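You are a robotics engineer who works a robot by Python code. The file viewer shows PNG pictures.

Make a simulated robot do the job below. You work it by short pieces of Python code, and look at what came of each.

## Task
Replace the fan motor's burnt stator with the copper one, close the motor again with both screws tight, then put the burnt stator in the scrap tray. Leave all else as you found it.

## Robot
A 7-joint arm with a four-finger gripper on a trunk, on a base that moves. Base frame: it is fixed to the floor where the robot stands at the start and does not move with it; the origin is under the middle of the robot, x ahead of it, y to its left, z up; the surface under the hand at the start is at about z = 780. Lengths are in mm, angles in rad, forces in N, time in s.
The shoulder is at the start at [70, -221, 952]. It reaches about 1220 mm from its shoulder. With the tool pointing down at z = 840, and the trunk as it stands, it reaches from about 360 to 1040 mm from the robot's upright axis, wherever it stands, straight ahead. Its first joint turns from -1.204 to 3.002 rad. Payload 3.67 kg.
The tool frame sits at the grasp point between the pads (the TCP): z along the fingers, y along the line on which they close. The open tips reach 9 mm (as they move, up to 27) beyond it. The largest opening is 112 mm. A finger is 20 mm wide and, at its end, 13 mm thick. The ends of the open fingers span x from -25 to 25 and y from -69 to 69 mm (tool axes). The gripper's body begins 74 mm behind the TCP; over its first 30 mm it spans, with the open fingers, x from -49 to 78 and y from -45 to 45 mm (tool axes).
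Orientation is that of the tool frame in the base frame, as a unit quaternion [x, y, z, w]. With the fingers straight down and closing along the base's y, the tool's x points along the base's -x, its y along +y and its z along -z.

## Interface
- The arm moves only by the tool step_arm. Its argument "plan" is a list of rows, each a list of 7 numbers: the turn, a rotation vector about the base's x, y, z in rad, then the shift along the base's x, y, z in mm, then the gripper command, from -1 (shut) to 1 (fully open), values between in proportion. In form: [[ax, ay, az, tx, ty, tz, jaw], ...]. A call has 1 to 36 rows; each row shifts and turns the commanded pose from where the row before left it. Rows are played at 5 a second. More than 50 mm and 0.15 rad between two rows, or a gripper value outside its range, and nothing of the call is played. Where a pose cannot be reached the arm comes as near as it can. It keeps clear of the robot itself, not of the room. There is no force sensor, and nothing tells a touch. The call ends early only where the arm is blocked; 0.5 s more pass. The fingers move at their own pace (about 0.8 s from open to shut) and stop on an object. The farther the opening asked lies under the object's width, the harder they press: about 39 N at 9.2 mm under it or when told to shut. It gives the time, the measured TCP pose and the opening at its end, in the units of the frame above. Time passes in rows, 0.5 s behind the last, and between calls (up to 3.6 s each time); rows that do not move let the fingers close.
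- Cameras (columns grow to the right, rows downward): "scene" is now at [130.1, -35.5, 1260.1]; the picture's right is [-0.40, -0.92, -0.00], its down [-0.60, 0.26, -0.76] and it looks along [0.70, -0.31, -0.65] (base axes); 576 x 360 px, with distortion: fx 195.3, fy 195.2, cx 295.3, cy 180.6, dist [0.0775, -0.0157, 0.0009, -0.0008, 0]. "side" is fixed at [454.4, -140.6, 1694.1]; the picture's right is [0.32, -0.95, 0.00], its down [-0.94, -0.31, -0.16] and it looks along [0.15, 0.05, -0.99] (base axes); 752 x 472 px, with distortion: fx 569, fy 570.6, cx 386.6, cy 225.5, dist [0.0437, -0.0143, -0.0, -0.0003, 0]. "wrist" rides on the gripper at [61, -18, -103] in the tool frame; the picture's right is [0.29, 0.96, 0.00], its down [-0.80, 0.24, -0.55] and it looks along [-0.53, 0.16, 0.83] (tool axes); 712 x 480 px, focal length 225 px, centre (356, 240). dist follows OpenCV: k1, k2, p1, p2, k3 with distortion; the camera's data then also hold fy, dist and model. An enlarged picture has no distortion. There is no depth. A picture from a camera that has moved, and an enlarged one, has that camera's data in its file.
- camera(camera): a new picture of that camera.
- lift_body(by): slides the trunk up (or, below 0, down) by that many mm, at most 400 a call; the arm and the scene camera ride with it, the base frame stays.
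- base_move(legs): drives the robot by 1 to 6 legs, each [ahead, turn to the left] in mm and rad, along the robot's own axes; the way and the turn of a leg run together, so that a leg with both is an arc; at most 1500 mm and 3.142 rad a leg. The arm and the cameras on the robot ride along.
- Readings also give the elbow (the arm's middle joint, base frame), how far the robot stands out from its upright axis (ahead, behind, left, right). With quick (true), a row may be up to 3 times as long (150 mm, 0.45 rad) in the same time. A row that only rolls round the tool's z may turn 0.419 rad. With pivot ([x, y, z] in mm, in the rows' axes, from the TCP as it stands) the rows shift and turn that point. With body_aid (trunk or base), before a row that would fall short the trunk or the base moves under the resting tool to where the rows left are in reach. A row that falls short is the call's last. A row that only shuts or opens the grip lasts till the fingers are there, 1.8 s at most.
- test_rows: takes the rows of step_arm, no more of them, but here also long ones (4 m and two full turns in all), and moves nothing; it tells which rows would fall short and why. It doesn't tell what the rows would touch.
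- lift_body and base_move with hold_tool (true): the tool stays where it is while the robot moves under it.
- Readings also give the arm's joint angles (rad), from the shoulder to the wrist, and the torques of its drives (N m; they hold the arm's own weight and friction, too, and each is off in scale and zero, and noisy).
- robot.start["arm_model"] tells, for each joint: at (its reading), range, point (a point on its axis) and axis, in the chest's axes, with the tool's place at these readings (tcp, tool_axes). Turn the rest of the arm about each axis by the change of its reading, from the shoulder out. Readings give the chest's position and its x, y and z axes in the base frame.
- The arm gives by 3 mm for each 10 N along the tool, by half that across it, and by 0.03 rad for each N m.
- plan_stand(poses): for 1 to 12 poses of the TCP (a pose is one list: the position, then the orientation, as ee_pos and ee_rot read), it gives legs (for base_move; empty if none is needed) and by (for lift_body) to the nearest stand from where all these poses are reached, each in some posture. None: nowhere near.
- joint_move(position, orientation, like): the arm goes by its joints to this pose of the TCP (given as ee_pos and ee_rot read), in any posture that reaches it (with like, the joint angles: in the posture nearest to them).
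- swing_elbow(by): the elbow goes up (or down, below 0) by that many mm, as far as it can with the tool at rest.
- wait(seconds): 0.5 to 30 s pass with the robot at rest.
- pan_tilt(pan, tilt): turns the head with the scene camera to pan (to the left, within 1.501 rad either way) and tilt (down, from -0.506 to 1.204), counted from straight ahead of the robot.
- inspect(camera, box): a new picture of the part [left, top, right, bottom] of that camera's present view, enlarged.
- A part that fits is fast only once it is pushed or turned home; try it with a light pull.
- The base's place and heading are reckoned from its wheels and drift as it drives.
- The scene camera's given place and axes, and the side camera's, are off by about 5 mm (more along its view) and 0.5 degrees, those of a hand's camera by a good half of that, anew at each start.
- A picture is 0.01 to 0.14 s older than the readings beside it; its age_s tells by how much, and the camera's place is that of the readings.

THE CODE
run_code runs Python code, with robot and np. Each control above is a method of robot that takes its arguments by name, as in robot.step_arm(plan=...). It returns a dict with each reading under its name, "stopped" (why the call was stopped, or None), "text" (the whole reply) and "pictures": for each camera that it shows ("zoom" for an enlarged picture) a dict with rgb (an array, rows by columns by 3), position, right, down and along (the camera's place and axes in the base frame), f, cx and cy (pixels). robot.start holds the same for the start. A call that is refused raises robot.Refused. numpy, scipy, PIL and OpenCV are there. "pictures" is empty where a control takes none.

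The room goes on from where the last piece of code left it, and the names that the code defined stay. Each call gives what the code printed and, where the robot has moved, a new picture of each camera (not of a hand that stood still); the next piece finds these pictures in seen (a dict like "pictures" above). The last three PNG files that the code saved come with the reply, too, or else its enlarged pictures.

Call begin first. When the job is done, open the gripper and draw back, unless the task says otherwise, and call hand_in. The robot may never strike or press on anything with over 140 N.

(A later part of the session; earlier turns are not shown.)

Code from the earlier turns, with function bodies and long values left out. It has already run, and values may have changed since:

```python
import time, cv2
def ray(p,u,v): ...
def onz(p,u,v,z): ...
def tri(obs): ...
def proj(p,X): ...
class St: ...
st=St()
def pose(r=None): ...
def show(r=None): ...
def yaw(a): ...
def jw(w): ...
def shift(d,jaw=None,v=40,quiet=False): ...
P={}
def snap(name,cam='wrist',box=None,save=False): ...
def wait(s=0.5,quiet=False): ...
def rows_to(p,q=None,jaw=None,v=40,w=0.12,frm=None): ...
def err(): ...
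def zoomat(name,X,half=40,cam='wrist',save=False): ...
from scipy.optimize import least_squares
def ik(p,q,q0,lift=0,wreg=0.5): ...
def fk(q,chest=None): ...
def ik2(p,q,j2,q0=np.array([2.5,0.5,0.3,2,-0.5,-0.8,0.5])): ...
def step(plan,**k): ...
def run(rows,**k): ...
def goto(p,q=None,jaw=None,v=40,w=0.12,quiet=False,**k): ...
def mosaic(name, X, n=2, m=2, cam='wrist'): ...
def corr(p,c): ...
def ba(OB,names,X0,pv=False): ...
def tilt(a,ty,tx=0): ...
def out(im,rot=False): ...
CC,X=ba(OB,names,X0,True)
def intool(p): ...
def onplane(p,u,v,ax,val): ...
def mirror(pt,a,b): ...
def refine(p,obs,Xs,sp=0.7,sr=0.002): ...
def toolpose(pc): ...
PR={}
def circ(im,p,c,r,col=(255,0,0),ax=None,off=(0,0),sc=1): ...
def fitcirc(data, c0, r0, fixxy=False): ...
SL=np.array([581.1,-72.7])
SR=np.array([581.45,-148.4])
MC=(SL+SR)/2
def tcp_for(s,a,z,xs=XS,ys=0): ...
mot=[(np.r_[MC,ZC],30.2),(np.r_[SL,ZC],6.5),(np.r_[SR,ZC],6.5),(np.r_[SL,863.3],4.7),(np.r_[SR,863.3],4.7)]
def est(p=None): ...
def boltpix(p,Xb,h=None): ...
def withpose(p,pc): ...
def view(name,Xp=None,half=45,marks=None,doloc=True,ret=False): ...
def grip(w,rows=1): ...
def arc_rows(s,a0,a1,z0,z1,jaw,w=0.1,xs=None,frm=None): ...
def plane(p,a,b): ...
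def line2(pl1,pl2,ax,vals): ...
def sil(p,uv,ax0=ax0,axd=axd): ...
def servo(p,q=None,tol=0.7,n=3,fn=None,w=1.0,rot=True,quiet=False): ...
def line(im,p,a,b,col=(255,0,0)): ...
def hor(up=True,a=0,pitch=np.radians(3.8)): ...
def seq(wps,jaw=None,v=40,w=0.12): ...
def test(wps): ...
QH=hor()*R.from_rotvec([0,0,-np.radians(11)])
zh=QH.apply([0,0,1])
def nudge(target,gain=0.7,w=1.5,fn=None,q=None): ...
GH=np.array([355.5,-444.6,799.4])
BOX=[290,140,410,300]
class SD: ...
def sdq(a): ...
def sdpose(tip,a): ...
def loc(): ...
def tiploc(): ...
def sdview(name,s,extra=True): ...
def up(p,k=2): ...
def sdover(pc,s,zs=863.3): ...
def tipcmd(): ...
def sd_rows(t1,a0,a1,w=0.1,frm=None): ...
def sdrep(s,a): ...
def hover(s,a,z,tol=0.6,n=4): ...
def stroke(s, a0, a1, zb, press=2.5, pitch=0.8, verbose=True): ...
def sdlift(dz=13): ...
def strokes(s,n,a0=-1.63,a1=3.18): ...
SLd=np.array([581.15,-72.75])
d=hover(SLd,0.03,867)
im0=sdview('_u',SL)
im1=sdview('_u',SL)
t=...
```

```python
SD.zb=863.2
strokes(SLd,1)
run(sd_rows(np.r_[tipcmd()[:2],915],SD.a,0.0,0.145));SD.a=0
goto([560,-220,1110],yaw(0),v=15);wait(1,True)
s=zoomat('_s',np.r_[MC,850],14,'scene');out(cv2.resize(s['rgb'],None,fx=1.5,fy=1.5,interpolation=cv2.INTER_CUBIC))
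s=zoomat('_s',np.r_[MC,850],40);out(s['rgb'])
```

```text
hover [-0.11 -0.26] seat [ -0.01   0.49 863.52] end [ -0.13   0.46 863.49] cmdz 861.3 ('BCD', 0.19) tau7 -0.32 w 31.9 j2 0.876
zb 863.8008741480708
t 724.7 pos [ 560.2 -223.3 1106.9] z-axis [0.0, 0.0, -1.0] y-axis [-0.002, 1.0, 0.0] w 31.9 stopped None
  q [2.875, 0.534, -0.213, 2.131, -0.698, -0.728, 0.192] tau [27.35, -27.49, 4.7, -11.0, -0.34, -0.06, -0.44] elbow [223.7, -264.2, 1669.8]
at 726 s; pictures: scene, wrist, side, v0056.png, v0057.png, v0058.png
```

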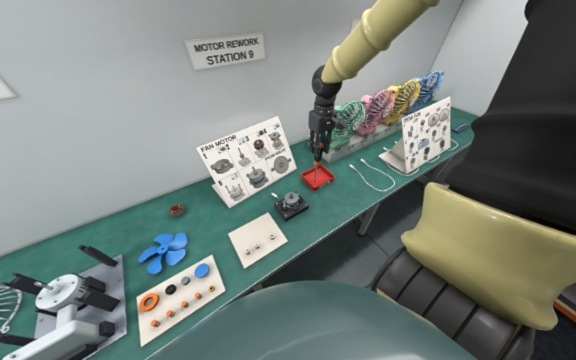

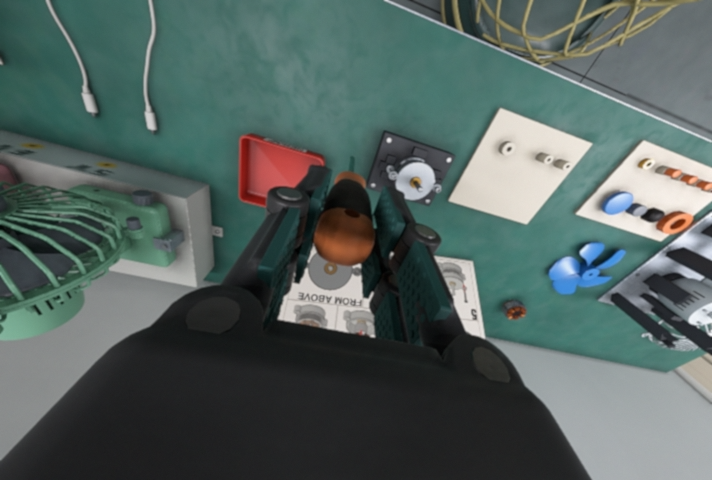

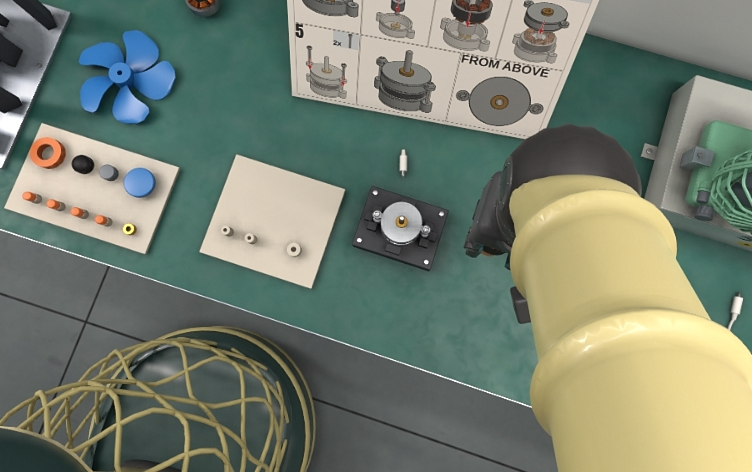

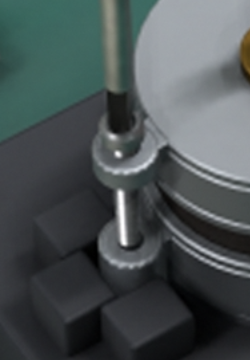

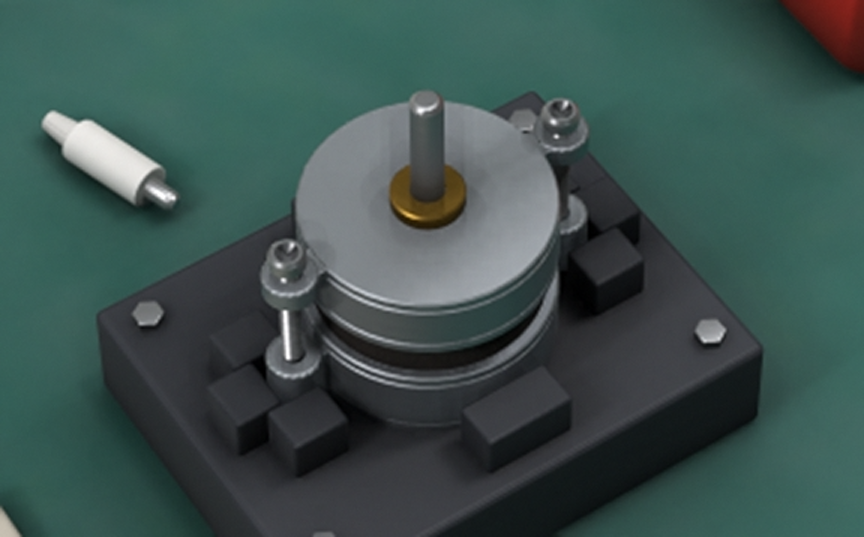

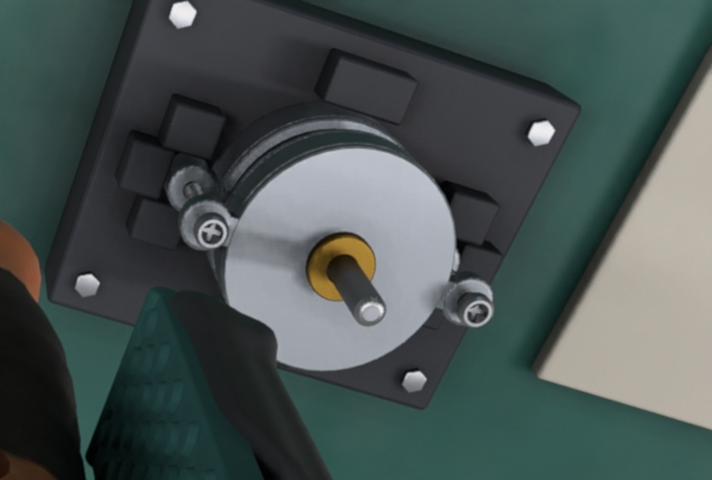

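```python
def lift(by):
    r=robot.lift_body(by=by);st.last=r;st.cmd=(st.cmd[0]+[0,0,by],st.cmd[1]);wait(1,True);err()
    if r['stopped']: raise RuntimeError(r['text'])
def sd_down():
    goto([540,-330,1140],yaw(-1.5),v=15,w=0.12,quiet=True);lift(-70)
    W=[([500,-420,1050],yaw(-3.0)),([440,-440,990],hor(True,0,0.8)),([390,-444,880],hor(True,0,0.1)),(GH+[0,0,15],QH),(GH,QH)]
    test(W)
    for p,q in W[:4]: goto(p,q,v=12,w=0.07)
    nudge(GH+[0,0,15],0.7,q=QH);nudge(GH+[0,0,15],0,q=QH)
sd_down()
out(snap('_',box=BOX)['rgb'])
```

```text
err pos [ 0.3 -2.8 -3.5] rot(mrad) [-1.36 -1.46  4.19]
9 every row is in reach
t 736.8 pos [ 499.4 -422.7 1044.2] z-axis [-0.004, -0.004, -1.0] y-axis [0.14, -0.99, 0.004] w 31.9 stopped None
  q [2.628, 0.208, -0.833, 1.969, 0.375, -0.707, 1.901] tau [30.68, -23.82, -3.22, -11.93, -0.24, 0.06, -0.32] elbow [336.7, -122.9, 1607.4]
t 739.7 pos [ 438.7 -443.1  985.5] z-axis [0.694, 0.004, -0.72] y-axis [0.003, -1.0, -0.003] w 31.9 stopped None
  q [2.96, 0.578, -1.049, 2.246, 1.67, -0.574, 0.421] tau [15.68, -39.32, 1.41, -7.58, 0.02, -0.82, -0.36] elbow [165.1, -303.7, 1589.3]
t 742.6 pos [ 389.9 -449.   874.9] z-axis [0.995, 0.003, -0.099] y-axis [0.003, -1.0, -0.0] w 31.9 stopped None
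  q [2.709, 1.056, -1.105, 2.15, 1.812, -1.518, -0.112] tau [12.86, -45.88, 0.56, -0.3, -0.41, -1.92, -0.43] elbow [183.7, -461.9, 1379.9]
t 745.2 pos [ 356.1 -447.6  811.8] z-axis [0.998, -0.005, -0.066] y-axis [0.008, -0.981, 0.193] w 31.9 stopped None
  q [2.569, 1.199, -1.033, 2.07, 1.773, -1.606, -0.372] tau [11.11, -43.0, 0.28, 1.31, -0.65, -1.64, -0.38] elbow [173.4, -487.7, 1306.4]
  err [-0.43 -4.27 -5.05] [-1.23  0.77 -3.6 ]
  err [ 0.75 -1.83 -1.33] [-2.56  0.68 -2.81]
at 750 s; pictures: scene, wrist, side, v0059.png
```

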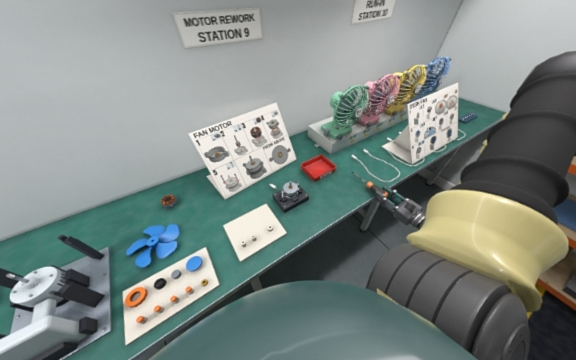

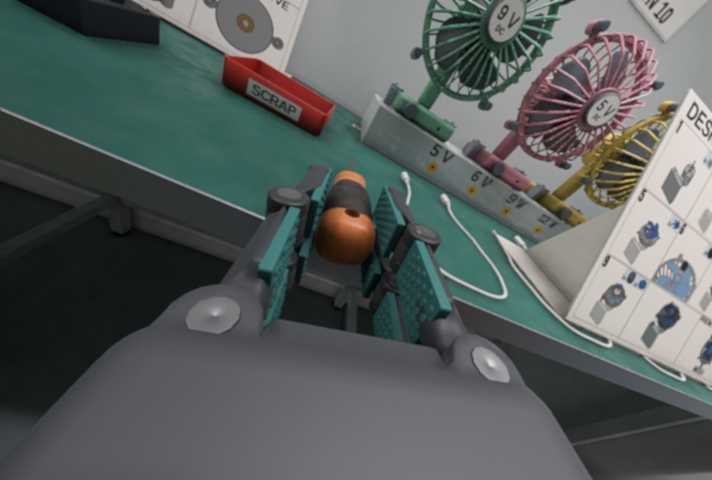

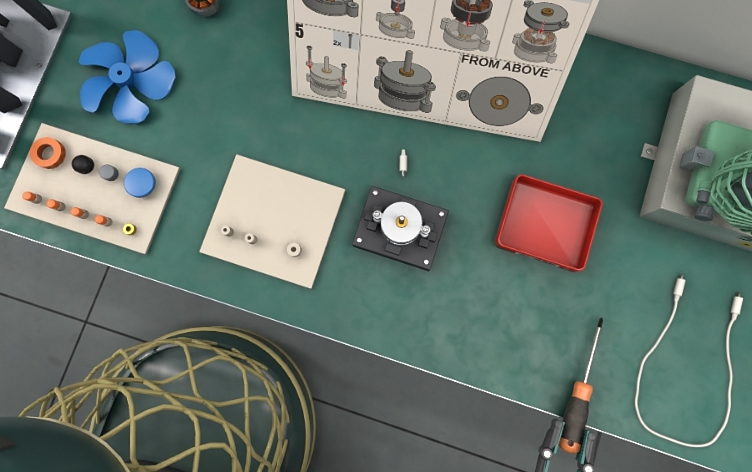

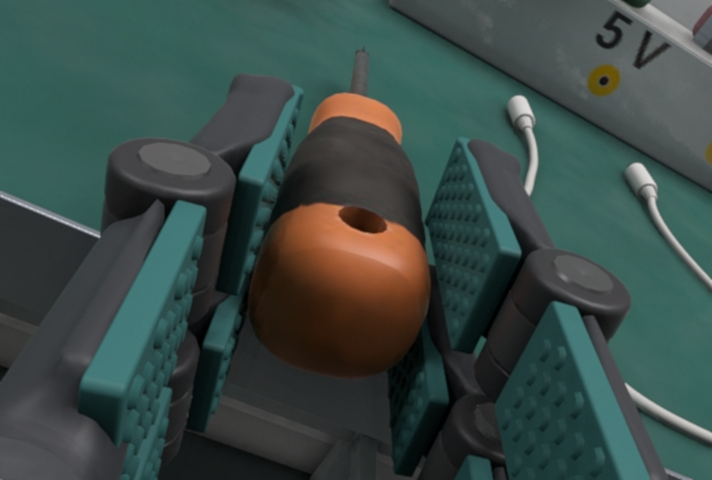

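```python
shift([-0.5,1,-10],v=3,quiet=True)
for i in range(4):
    wait(1,True);e=est()[0];print(e-GH,st.last['joint torques'])
    if e[2]<GH[2]+0.3 or st.last['joint torques'][5]>-1.3: break
    shift([0,0,-min(2,max(0.8,e[2]-GH[2]))],quiet=True)
grip(30);grip(36);grip(48);wait(1,True);i0=snap('_',box=BOX)['rgb']
st.GHcmd=st.cmd;st.GHest=est()
shift(-55*zh,v=6,quiet=True);wait(1,True);i1=snap('_',box=BOX)['rgb'];out(np.hstack([i0,i1]))
s=zoomat('sd_side1',GH+[80,0,0],85,'side');out(s['rgb'])
```

```text
[-0.62 -1.76  6.07] [11.17, -44.03, 0.39, 0.95, -0.55, -1.78, -0.5]
[0.54 0.2  3.14] [10.34, -42.54, 0.36, 0.27, -0.49, -1.69, -0.41]
[0.34 0.64 1.62] [10.77, -43.6, 0.48, 1.36, -0.56, -1.78, -0.35]
[-0.02  0.17  0.2 ] [9.81, -41.39, 0.29, 1.1, -0.64, -1.21, -0.25]
at 764 s; pictures: scene, wrist, side, v0060.png, v0061.png
```

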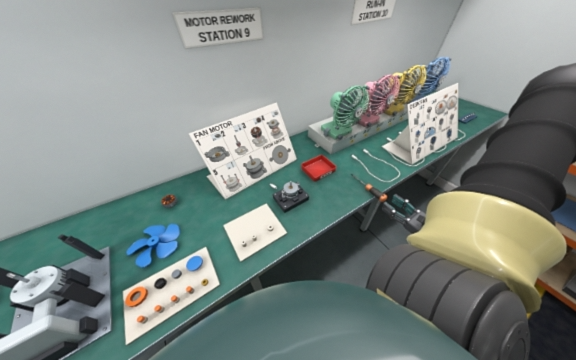

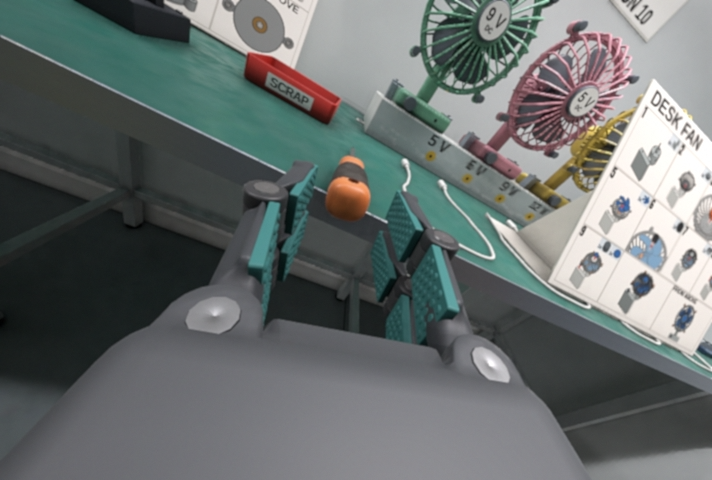

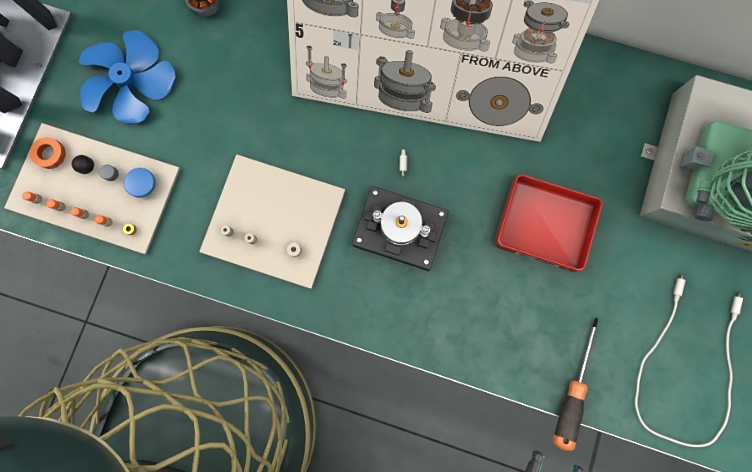

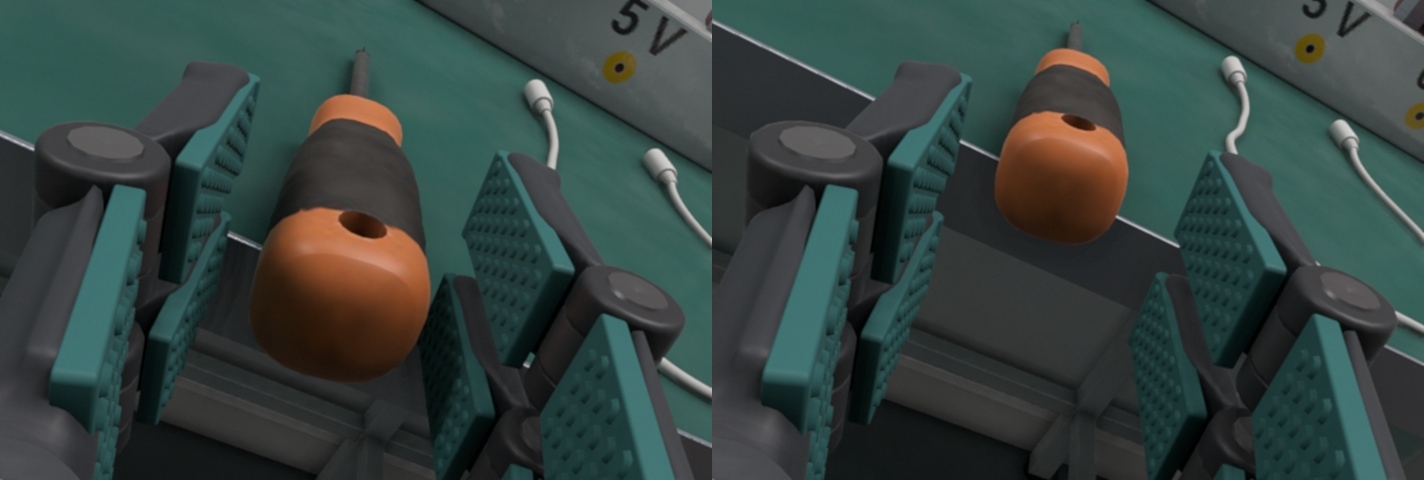

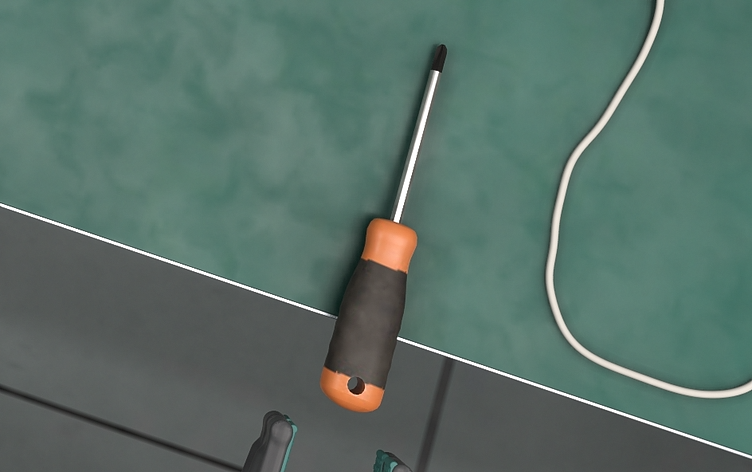

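```python
goto([305,-444,880],hor(True,0,0.1),v=12,w=0.07,quiet=True)
for p,q in [([440,-440,980],hor(True,0,0.8)),([520,-400,1030],yaw(-3.0)),([560,-300,1070],yaw(-1.5)),([590,-200,1080],yaw(0))]: goto(p,q,v=18,w=0.1,quiet=True)
lift(-130);show()
r=robot.swing_elbow(by=-60);st.last=r;wait(1.5);err()
goto([581,-111,945],yaw(0),jaw=jw(60),v=20);wait(1.5,True)
view('m1',np.r_[MC,860],half=60,marks=mot+[(np.r_[SL,867.3],4.7),(np.r_[SR,867.3],4.7)])
```

```text
err pos [-0.9 -3.5 -3.8] rot(mrad) [-4.  0. -4.]
t 781.4 pos [ 589.1 -203.5  946.2] z-axis [-0.0, -0.004, -1.0] y-axis [0.004, 1.0, -0.004] w 47.4 stopped None
  q [2.669, -0.08, -0.532, 2.068, 0.445, -0.74, -0.775] tau [32.45, -6.65, -4.42, -11.53, -0.24, -0.02, -0.35] elbow [328.5, 35.7, 1500.5]
t 785.8 pos [ 589.1 -203.7  946.4] z-axis [-0.0, -0.002, -1.0] y-axis [0.004, 1.0, -0.002] w 47.4 stopped None
  q [2.892, 0.653, -0.049, 2.068, -0.817, -0.918, 0.349] tau [25.81, -27.99, 7.0, -10.78, -0.19, 0.0, -0.3] elbow [207.4, -308.3, 1443.3]
  err pos [-0.9 -3.7 -3.6] rot(mrad) [-2.  0. -4.]
t 787.8 pos [ 580.7 -114.2  942.2] z-axis [0.0, 0.0, -1.0] y-axis [-0.002, 1.0, 0.0] w 59.8 stopped None
  q [2.841, 0.56, 0.066, 2.155, -0.78, -0.845, 0.487] tau [26.98, -22.89, 6.55, -10.25, -0.18, 0.0, -0.4] elbow [234.7, -266.5, 1460.9]
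  loc [ 579.64 -113.11  941.73] err [-1.36 -2.11 -3.27] rot [-0.06  0.    2.97] ABC 0.14 w 59.8
at 789 s; pictures: scene, wrist, side, v0062.png
```

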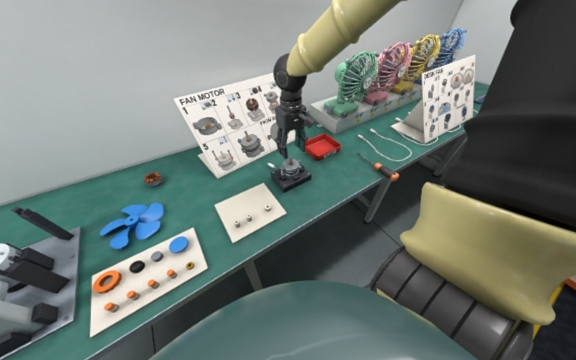

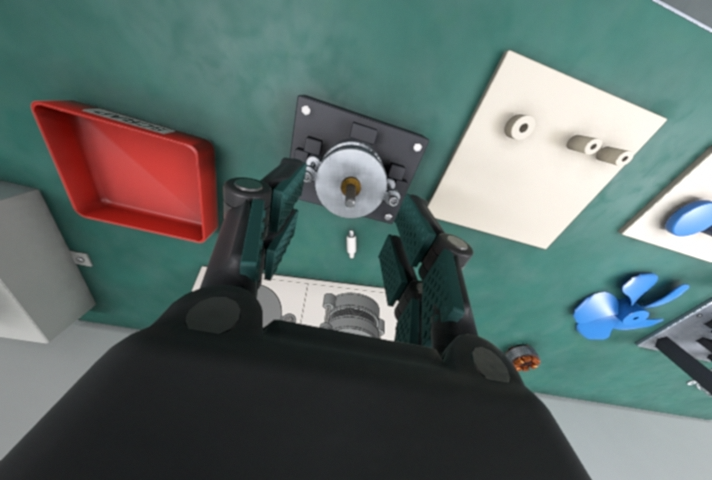

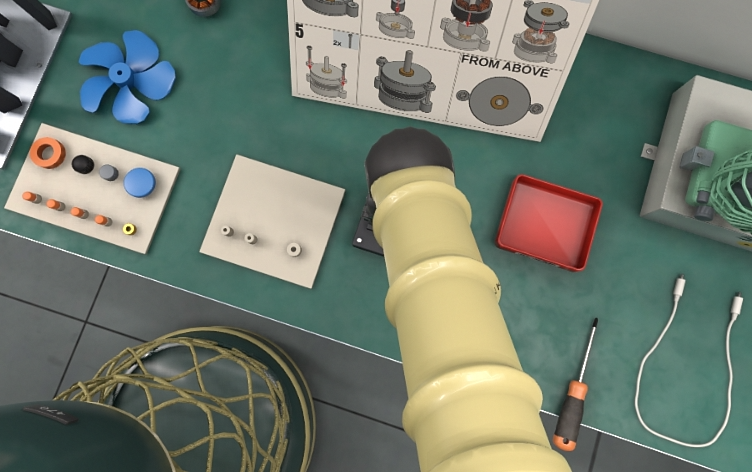

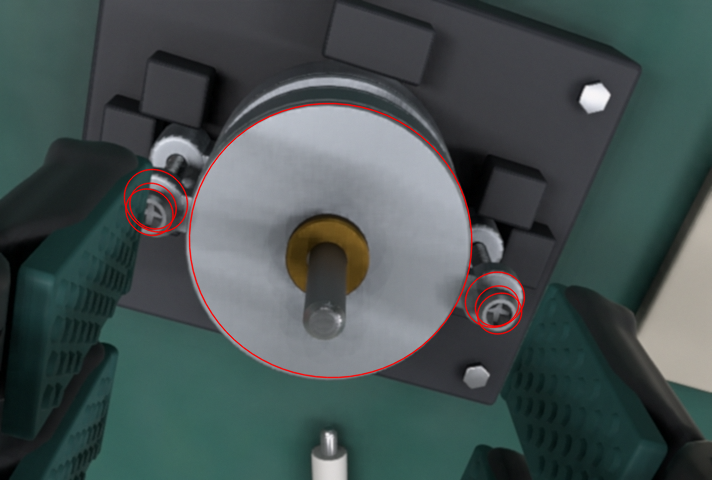

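```python
def resync(fn=None):
    e,q=(fn or est)()[:2];print('resync',e-st.cmd[0]);st.cmd=(e,st.cmd[1])
resync(loc)
def lmosaic(name,Xp,n=2,m=2):
    e,q,k,mm=loc();print(name,e-st.cmd[0],k,mm);p=mosaic(name,Xp,n,m);P[name]=withpose(p,st.pc);return P[name]
goto([560,20,930],yaw(0),jaw=1,v=20);wait(1.5,True);lmosaic('k0',[490,100,810],2,2)
goto([500,110,890],yaw(0),v=20);wait(1.5,True);lmosaic('k1',[490,110,810],2,2)
out(P['k0']['rgb']);out(P['k1']['rgb'])
```

```text
resync [-1.36 -2.11 -3.26]
t 791.1 pos [560.3  20.1 932.6] z-axis [0.0, -0.002, -1.0] y-axis [0.0, 1.0, -0.002] w 112.3 stopped None
  q [2.766, 0.379, 0.253, 2.232, -0.689, -0.735, 0.677] tau [28.45, -10.78, 5.07, -10.35, -0.2, -0.1, -0.27] elbow [281.9, -175.4, 1490.4]
k0 [ 1.63 -0.28  2.42] BC 0.23
t 794.1 pos [500.9 112.5 890.1] z-axis [0.002, -0.002, -1.0] y-axis [0.0, 1.0, -0.002] w 112.3 stopped None
  q [2.723, 0.206, 0.372, 2.356, -0.668, -0.552, 0.878] tau [27.96, -1.35, 3.05, -9.33, -0.1, -0.04, -0.45] elbow [304.3, -83.0, 1503.0]
k1 [ 0.55  1.75 -0.2 ]  0.0
at 796 s; pictures: scene, wrist, side, v0063.png, v0064.png
```

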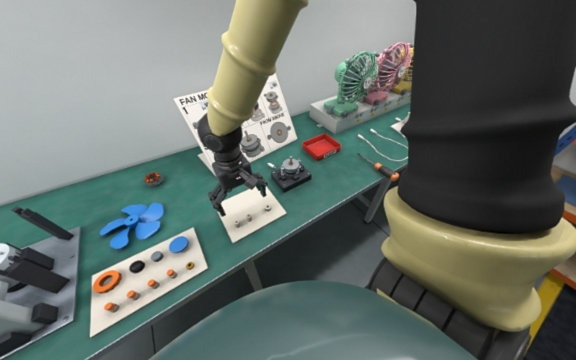

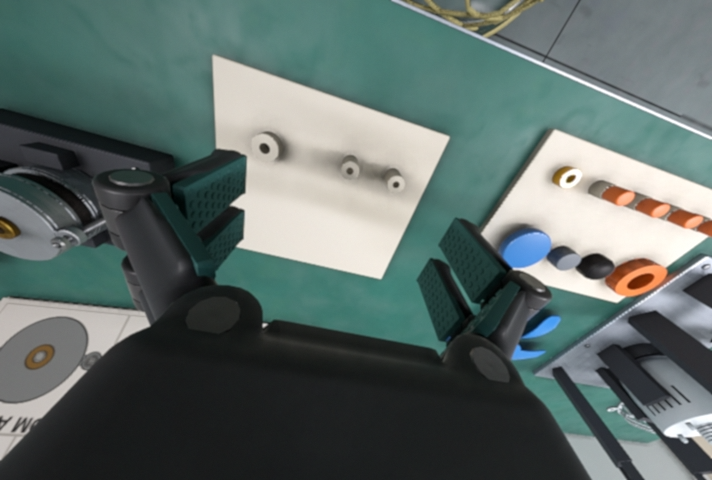

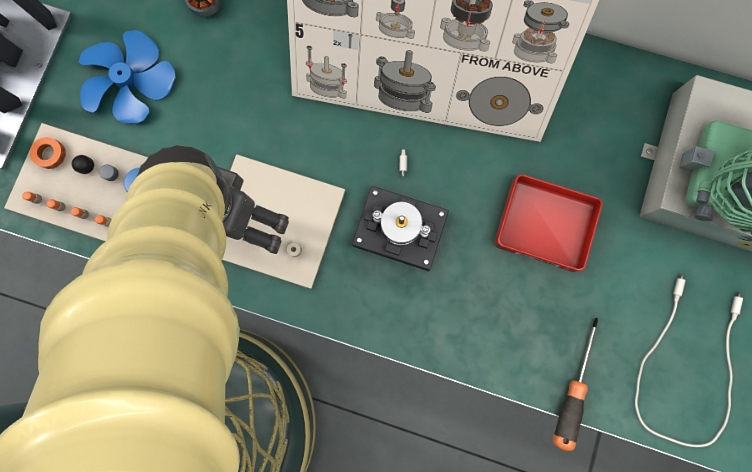

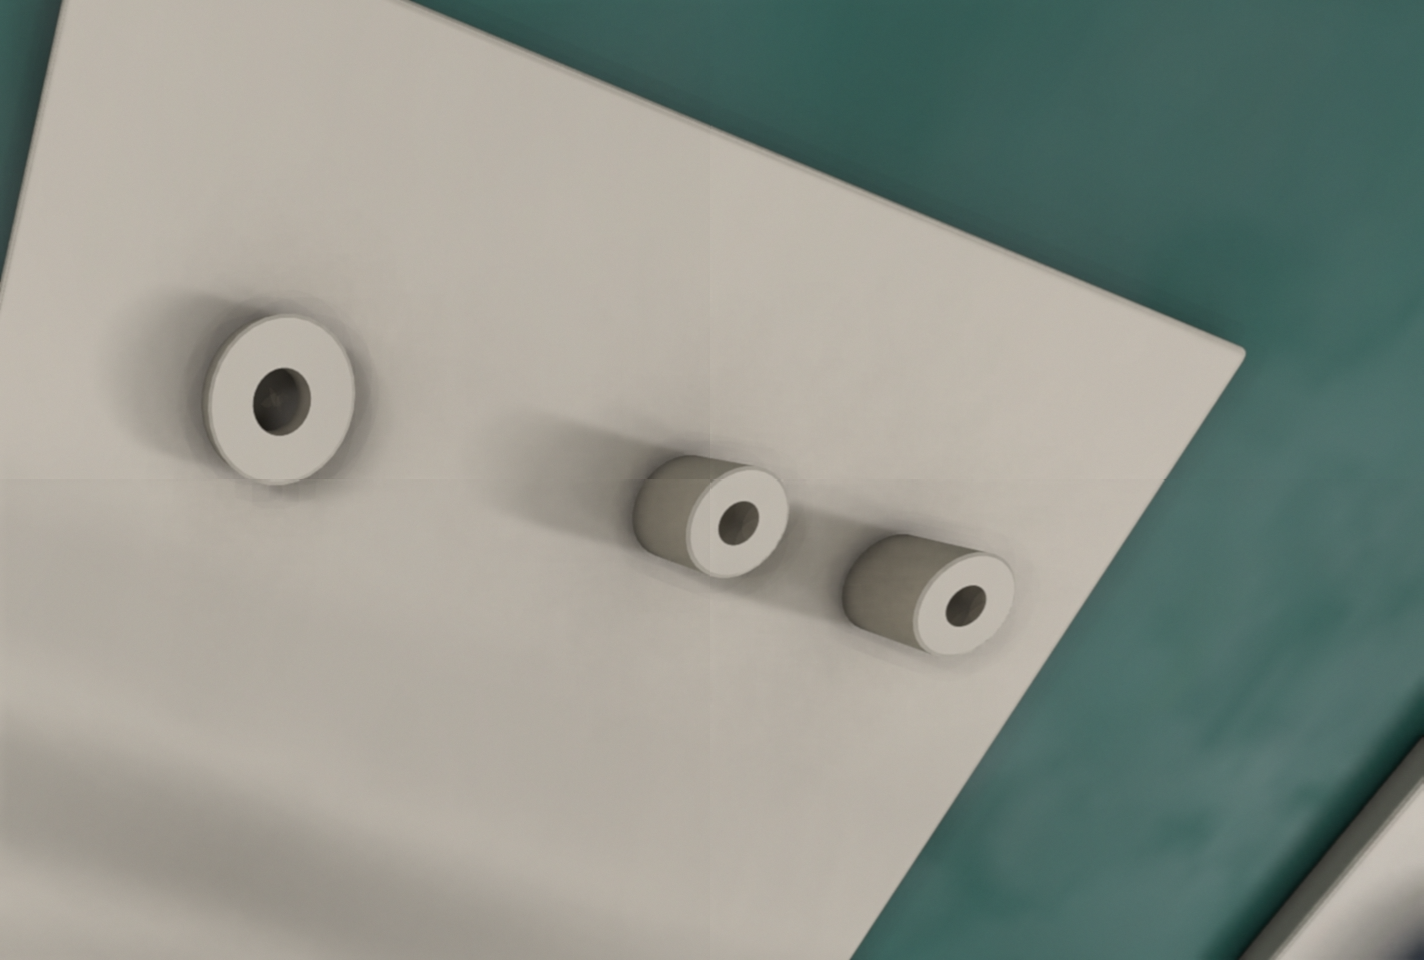

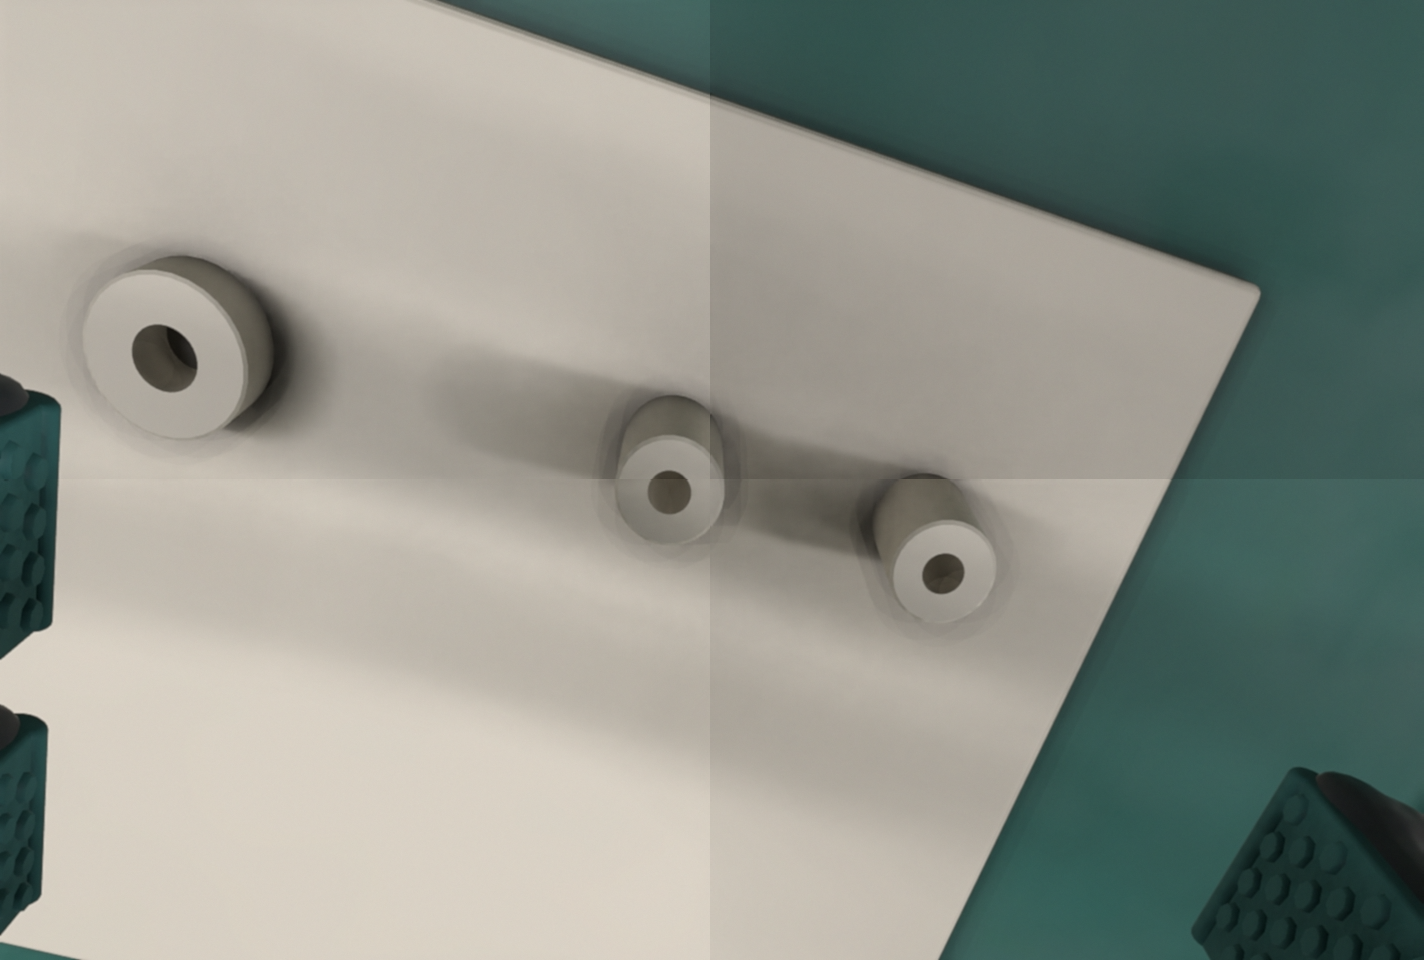

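```python
def holepix(p,Xh,r,pc=None):
    pc=pc or corr(p,CC);uv=proj(pc,Xh);d=np.linalg.norm(Xh-pc['position']);h=int(p['f']*(r+3.2)/d)
    g=p['rgb'].astype(float).mean(2);u,v=np.round(uv).astype(int)
    if min(u,v)<h or u+h>=g.shape[1] or v+h>=g.shape[0]: return None
    c=g[v-h:v+h,u-h:u+h];bg=np.percentile(c,75);k=max(2,h//5);fg=np.median(g[v-k:v+k,u-k:u+k])
    if fg>bg*0.7: return None
    m=(c<fg+0.55*(bg-fg)).astype(np.uint8); m=cv2.morphologyEx(m,cv2.MORPH_OPEN,np.ones((3,3)))
    nl,lab=cv2.connectedComponents(m);l=lab[h,h]
    if l==0: return None
    ys,xs=np.nonzero(lab==l)
    if xs.min()==0 or ys.min()==0 or xs.max()==2*h-1 or ys.max()==2*h-1: return None
    exp=np.pi*(p['f']*r/d)**2
    if not 0.5*exp<len(xs)<1.8*exp: return None
    return np.array([xs.mean()+u-h,ys.mean()+v-h])
HO={'k0':dict(H3=(282,402),H2=(739,523),H1=(966,606),PC=(1246,351)),'k1':dict(H3=(165,358),H2=(669,492),H1=(943,574),PC=(1261,291))}
XH={k:tri([(P[n],*HO[n][k]) for n in HO])[0] for k in HO['k0']};print(XH)
for n,(p,q) in dict(k2=([500,180,900],yaw(0)),k3=([490,110,880],yaw(1.6)),k4=([490,80,880],yaw(-1.0))).items():
    goto(p,q,v=20,quiet=True);wait(1.5,True);lmosaic(n,[488,100,810],3,3);HO[n]={}
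for n in HO:
    for k,r in (('H1',3.2),('H2',3.2),('H3',4.7)):
        b=holepix(P[n],XH[k],r,P[n]);print(n,k,b,proj(P[n],XH[k]))
        if b is not None: HO[n][k]=b
show()
```

```text
{'H3': array([495.39,  38.79, 800.5 ]), 'H2': array([489.82, 109.5 , 810.52]), 'H1': array([489.63, 150.27, 810.  ]), 'PC': array([444.02, 185.59, 783.79])}
k2 [ 1.23  0.77 -0.09]  0.0
k3 [0.82 1.22 1.71]  0.0
k4 [ 1.79 -0.76  1.74] B 0.09
k0 H1 [965.48 605.6 ] [965.6  604.71]
k0 H2 [738.19 522.74] [738.6  521.19]
k0 H3 [281.31 401.36] [281.64 400.32]
k1 H1 [942.69 573.45] [943.54 575.36]
k1 H2 [668.83 492.04] [669.72 493.88]
k1 H3 [164.25 357.95] [165.82 359.69]
k2 H1 [1395.16  863.29] [1411.95  869.63]
k2 H2 [1099.26  774.19] [1115.16  780.26]
k2 H3 None [602.44 643.95]
k3 H1 [ 912.67 1055.96] [ 907.74 1050.67]
k3 H2 [992.81 813.75] [988.64 807.53]
k3 H3 [1138.89  204.18] [1134.11  197.01]
k4 H1 None [1365.14  466.5 ]
k4 H2 [1082.13  713.22] [1090.9   698.63]
k4 H3 [ 739.08 1023.42] [ 744.82 1012.17]
t 809.5 pos [490.9  78.7 881.2] z-axis [-0.002, 0.001, -1.0] y-axis [0.841, 0.541, -0.001] w 112.3 stopped None
  q [2.784, 0.073, 0.211, 2.395, -0.346, -0.431, 1.504] tau [27.05, 0.52, 0.98, -8.92, -0.18, 0.05, -0.42] elbow [282.2, -20.5, 1525.9]
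at 810 s; pictures: scene, wrist, side, 1994_zoom.png, 1995_zoom.png, 1996_zoom.png
```

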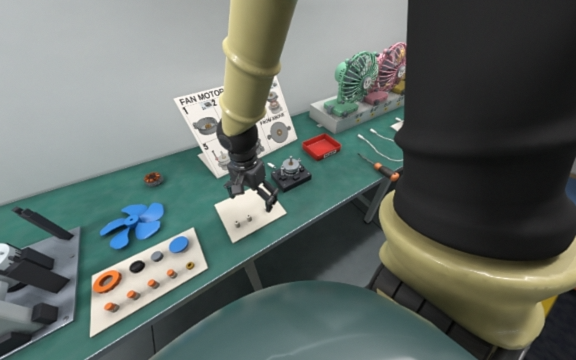

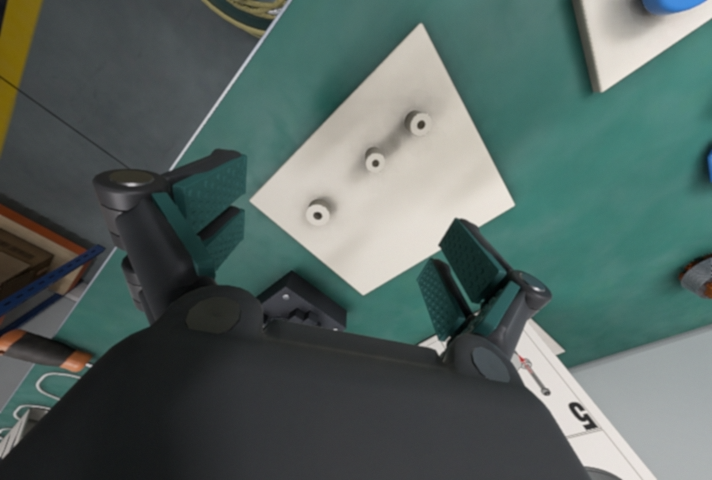

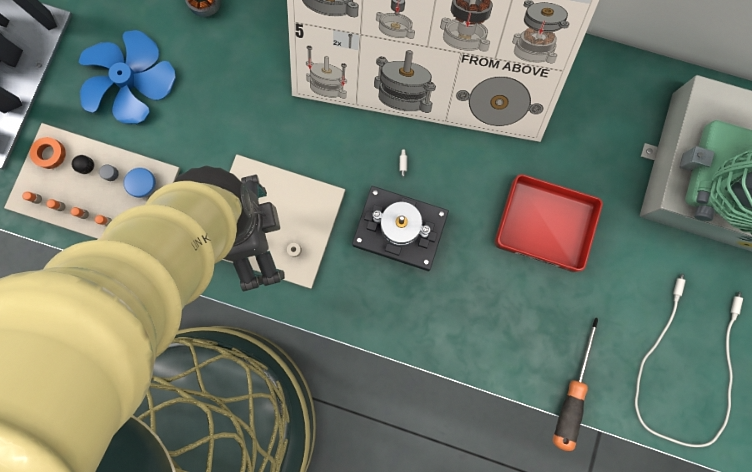

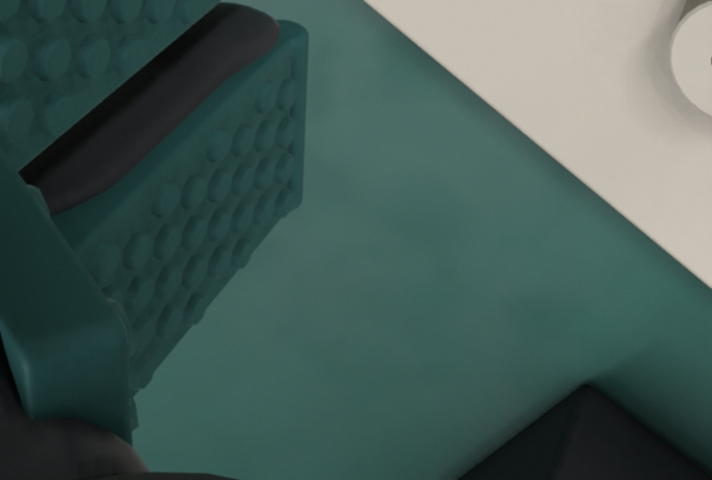

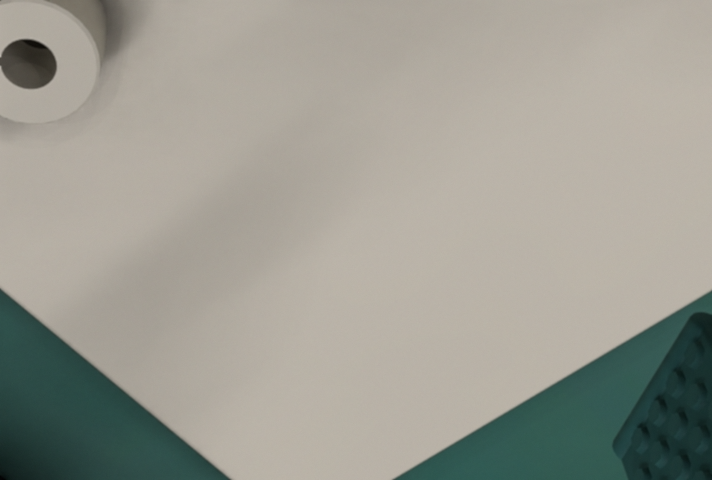

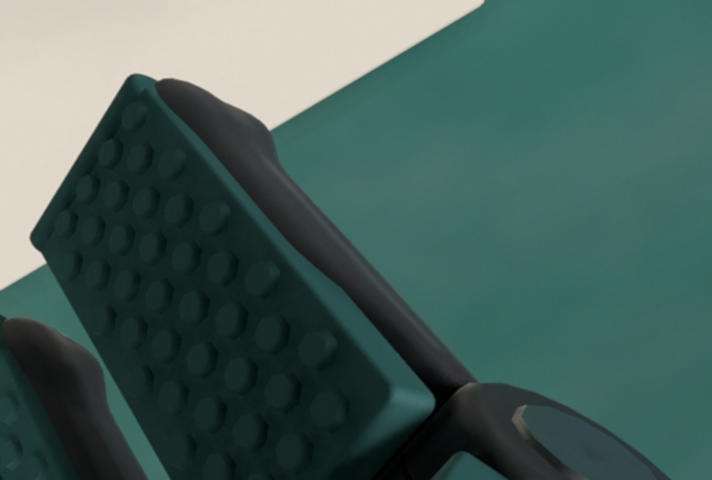

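```python
ks=['H1','H2','H3','PC'];vs=list(HO)
def f(x):
    Xs=dict(zip(ks,x[:12].reshape(4,3)));res=[]
    for j,n in enumerate(vs):
        c=x[12+6*j:18+6*j];p=corr(P[n],c);res+=list(c[:3]/0.55)+list(c[3:]/0.002)
        for k,uv in HO[n].items(): res+=list((proj(p,Xs[k])-np.array(uv))/(0.7 if k!='PC' else 3))
    return np.array(res)
s=least_squares(f,np.r_[np.concatenate([XH[k] for k in ks]),np.zeros(6*len(vs))],x_scale='jac')
XH=dict(zip(ks,s.x[:12].reshape(4,3)));print(XH,np.sqrt(np.mean(s.fun**2)),np.sqrt(np.diag(np.linalg.inv(s.jac.T@s.jac)))[:12])
K1=corr(P['k1'],s.x[18:24]);K0=corr(P['k0'],s.x[12:18])
print('hole',fitcirc([(K1,[(648,492),(691,492),(669,470),(669,514)])],XH['H2'],3,True))
for uv in [(648,492),(691,492),(616,490),(724,492)]: print(onz(K1,*uv,XH['H2'][2])-XH['H2'])
print('base',fitcirc([(K0,[(634,517),(650,475),(690,456),(650,553)]),(K1,[(675,395),(635,412),(712,415)])],np.r_[XH['H2'][:2],786],7.5,True))
for uv in [(421,23),(250,201),(514,205),(363,294)]: print(onz(withpose(snap('_f'),P['k4']),*uv,786))
```

```text
{'H1': array([489.04, 148.43, 813.28]), 'H2': array([489.35, 108.49, 813.39]), 'H3': array([494.89,  38.72, 803.27]), 'PC': array([444.29, 182.81, 788.33])} 0.34466433361323784 [0.35 0.41 0.99 0.34 0.32 0.94 0.34 0.39 0.97 0.46 1.1  2.03]
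hole (array([489.35, 108.49, 813.37,   2.94]), np.float64(0.1172993261673656))
[ 0.81 -2.71  0.  ]
[-0.9   2.86  0.  ]
[ 1.82 -6.93  0.  ]
[-2.22  7.14  0.  ]
base (array([489.35, 108.49, 790.54,   7.45]), np.float64(0.18999030818298213))
[444.84 182.22 786.  ]
[447.19  -8.28 786.  ]
[615.5  183.69 786.  ]
[616.09  -6.41 786.  ]
at 810 s; pictures: none, as the robot has not moved
```

```python
HP=np.pi/2
def tipz(w): return 26.5-(55.6-np.sqrt(55.6**2-(w/2+13-28.7)**2))
goto([520,40,940],yaw(0),v=20,quiet=True)
goto(np.r_[MC,940],yaw(HP),jaw=jw(76),v=20);wait(1,True)
if st.last['joint angles'][1]<0.6:
    r=robot.swing_elbow(by=-50);st.last=r;wait(1.5)
resync(loc)
goto(np.r_[MC,905],v=8,quiet=True);nudge(np.r_[MC,905],0.8,fn=loc,q=yaw(HP));wait(1,True)
lmosaic('m2',np.r_[MC,855],2,2);im=P['m2']['rgb'].copy()
for c,r in mot[:3]+[(np.r_[SL,867.3],4.7),(np.r_[SR,867.3],4.7)]: circ(im,P['m2'],c,r)
out(im);print(tipz(61),tipz(76))
```

```text
t 815.0 pos [ 584.4 -112.1  940.5] z-axis [-0.003, 0.006, -1.0] y-axis [-1.0, 0.001, 0.003] w 76.1 stopped None
  q [2.735, 0.894, 0.356, 2.145, -1.089, -1.143, -0.829] tau [27.04, -29.02, 9.18, -7.82, -0.42, 0.05, -0.32] elbow [234.2, -390.2, 1348.0]
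resync [ 2.25 -1.31  1.18]
  err [-0.47  1.3  -0.73] [ 2.89  1.09 -1.73]
m2 [ 0.29  0.88 -0.8 ] ABCD 0.26
24.494029518221524 21.83201350820523
at 821 s; pictures: scene, wrist, side, v0065.png
```

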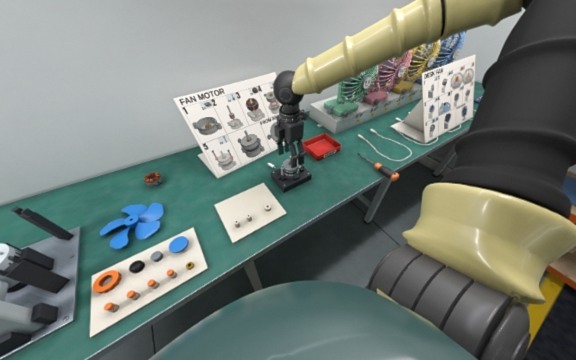

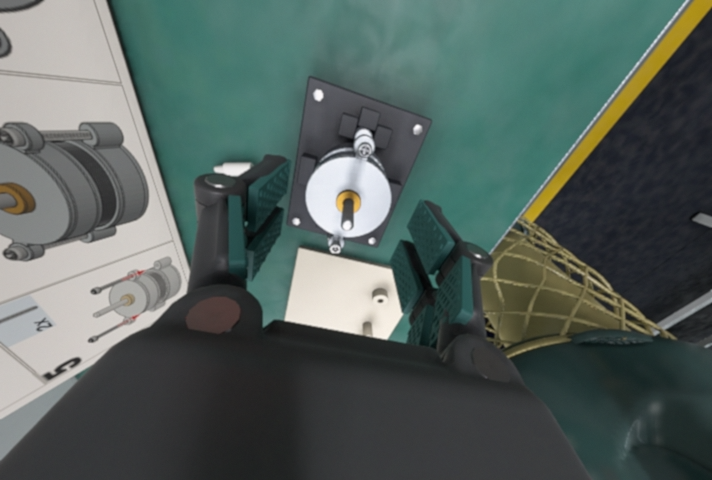

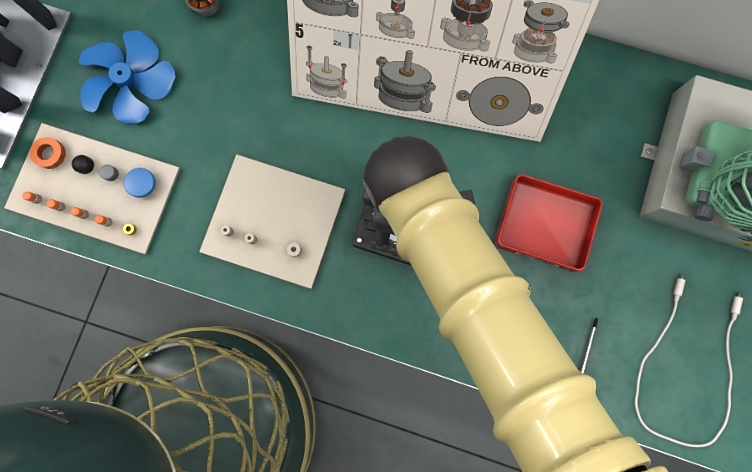

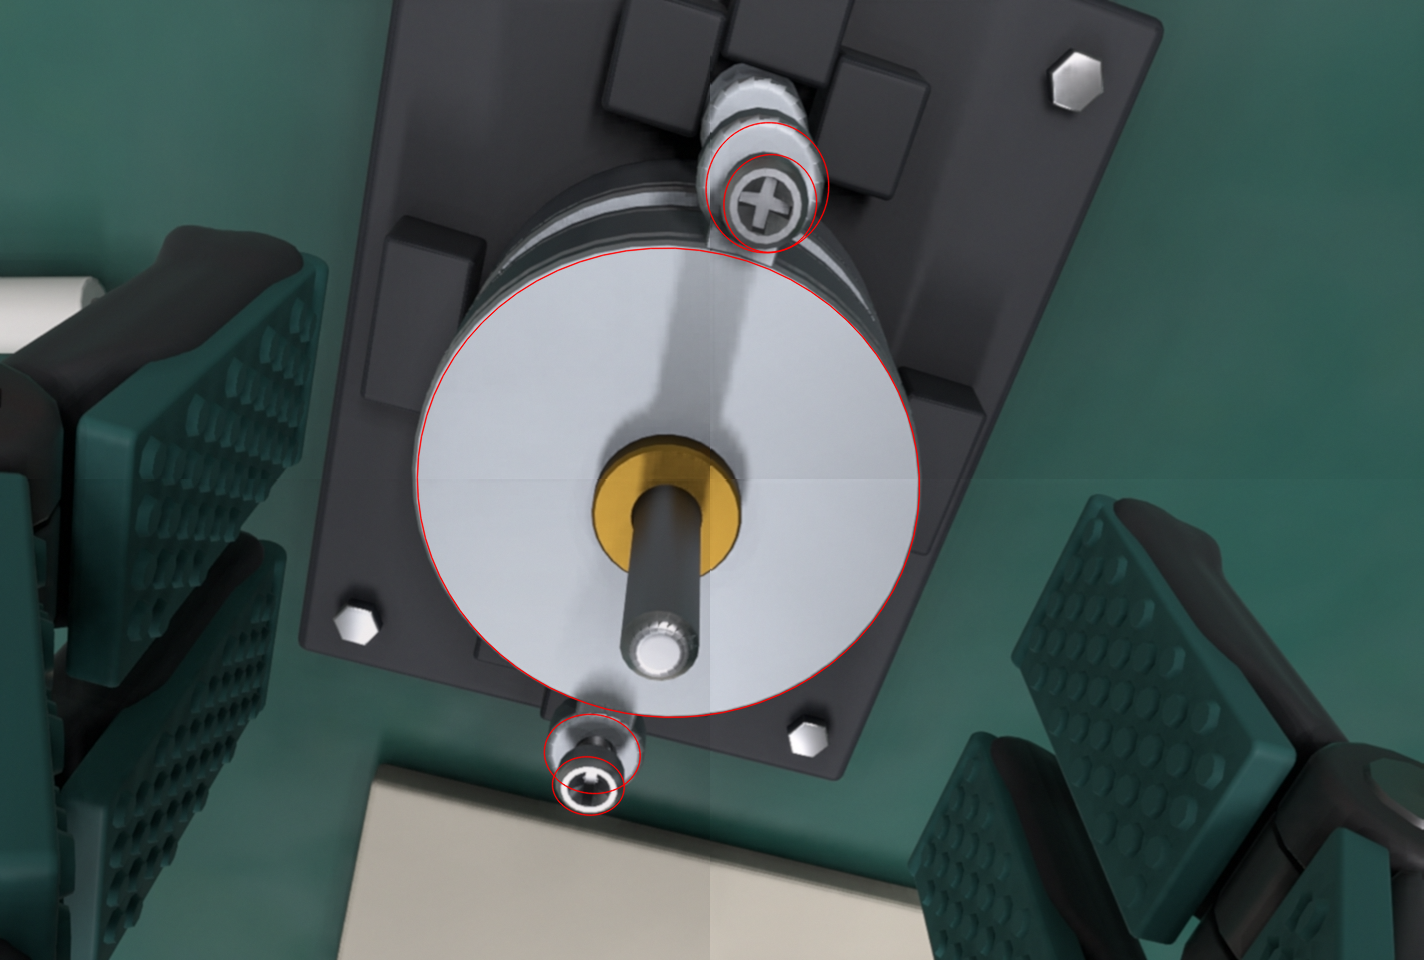

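```python
def oncyl(p,uv,c,r):
    o,d=ray(p,*uv);a=d[:2]@d[:2];b=2*d[:2]@(o[:2]-c);cc=(o[:2]-c)@(o[:2]-c)-r*r
    return o+d*(-b-np.sqrt(b*b-4*a*cc))/(2*a)
for n,uv,r in [('cover bottom',(1020,257),30.8),('cover groove',(1010,273),30.8),('cover groove2',(980,366),30.8),('cover top',(975,387),30.8),('base rim',(1030,184),30.8),('base foot',(1010,60),30.8),('stator at rim',(1025,206),28),('lug bottom',(690,408),None)]:
    print(n,oncyl(PR['c10'],uv,MC,r) if r else oncyl(PR['c10'],uv,SR,6.5))
ZG=871.5
shift([0,0,-25],v=6,quiet=True);nudge(np.r_[MC,880],0.7,fn=loc,w=1)
shift([0,0,ZG-880],v=3,quiet=True);nudge(np.r_[MC,ZG],0.5,fn=loc,w=1);nudge(np.r_[MC,ZG],0,fn=loc,w=1)
grip(66);grip(57);grip(48);wait(1);print(loc()[0])
def two(Xp,hw=60,hs=14,name='_2'):
    p=zoomat(name,Xp,hw);P[name]=withpose(p,st.pc);sc=zoomat('_s',Xp,hs,'scene')
    return np.hstack([p['rgb'],cv2.resize(sc['rgb'],(768,480),interpolation=cv2.INTER_CUBIC)])
i0=two(np.r_[MC,850])
shift([0,0,8],v=1,quiet=True);wait(1);e=loc()[0];print(e,e-st.cmd[0])
i1=two(np.r_[MC,850]);out(np.vstack([i0,i1]))
```

```text
cover bottom [ 552.08 -120.38  842.56]
cover groove [ 552.3  -120.99  844.82]
cover groove2 [ 552.59 -121.77  857.22]
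cover top [ 552.59 -121.77  859.89]
base rim [ 552.32 -121.06  832.12]
base foot [ 554.8  -126.28  812.18]
stator at rim [ 555.27 -120.92  832.1 ]
lug bottom [ 575.47 -150.95  854.73]
  err [-0.08 -1.07  1.26] [-0. -0. -0.]
  err [-0.2   0.58  0.79] [-0. -0. -0.]
  err [-0.64  0.1   0.23] [-0. -0. -0.]
t 829.9 pos [ 580.2 -110.4  871.8] z-axis [-0.001, -0.001, -1.0] y-axis [-1.0, -0.003, 0.001] w 59.9 stopped None
  q [2.637, 0.883, 0.319, 2.178, -1.194, -1.026, -0.773] tau [27.54, -25.92, 9.27, -6.44, -0.27, 0.03, -0.28] elbow [265.1, -383.5, 1330.4]
[ 580.85 -110.85  871.62]
t 833.1 pos [ 582.2 -112.2  879.3] z-axis [-0.004, -0.001, -1.0] y-axis [-1.0, -0.003, 0.004] w 59.9 stopped None
  q [2.646, 0.887, 0.328, 2.175, -1.183, -1.042, -0.778] tau [28.71, -27.28, 9.8, -7.75, -0.18, 0.05, -0.48] elbow [261.3, -386.7, 1332.1]
[ 582.16 -110.46  879.53] [0.36 0.68 0.72]
at 833 s; pictures: scene, wrist, side, v0066.png
```

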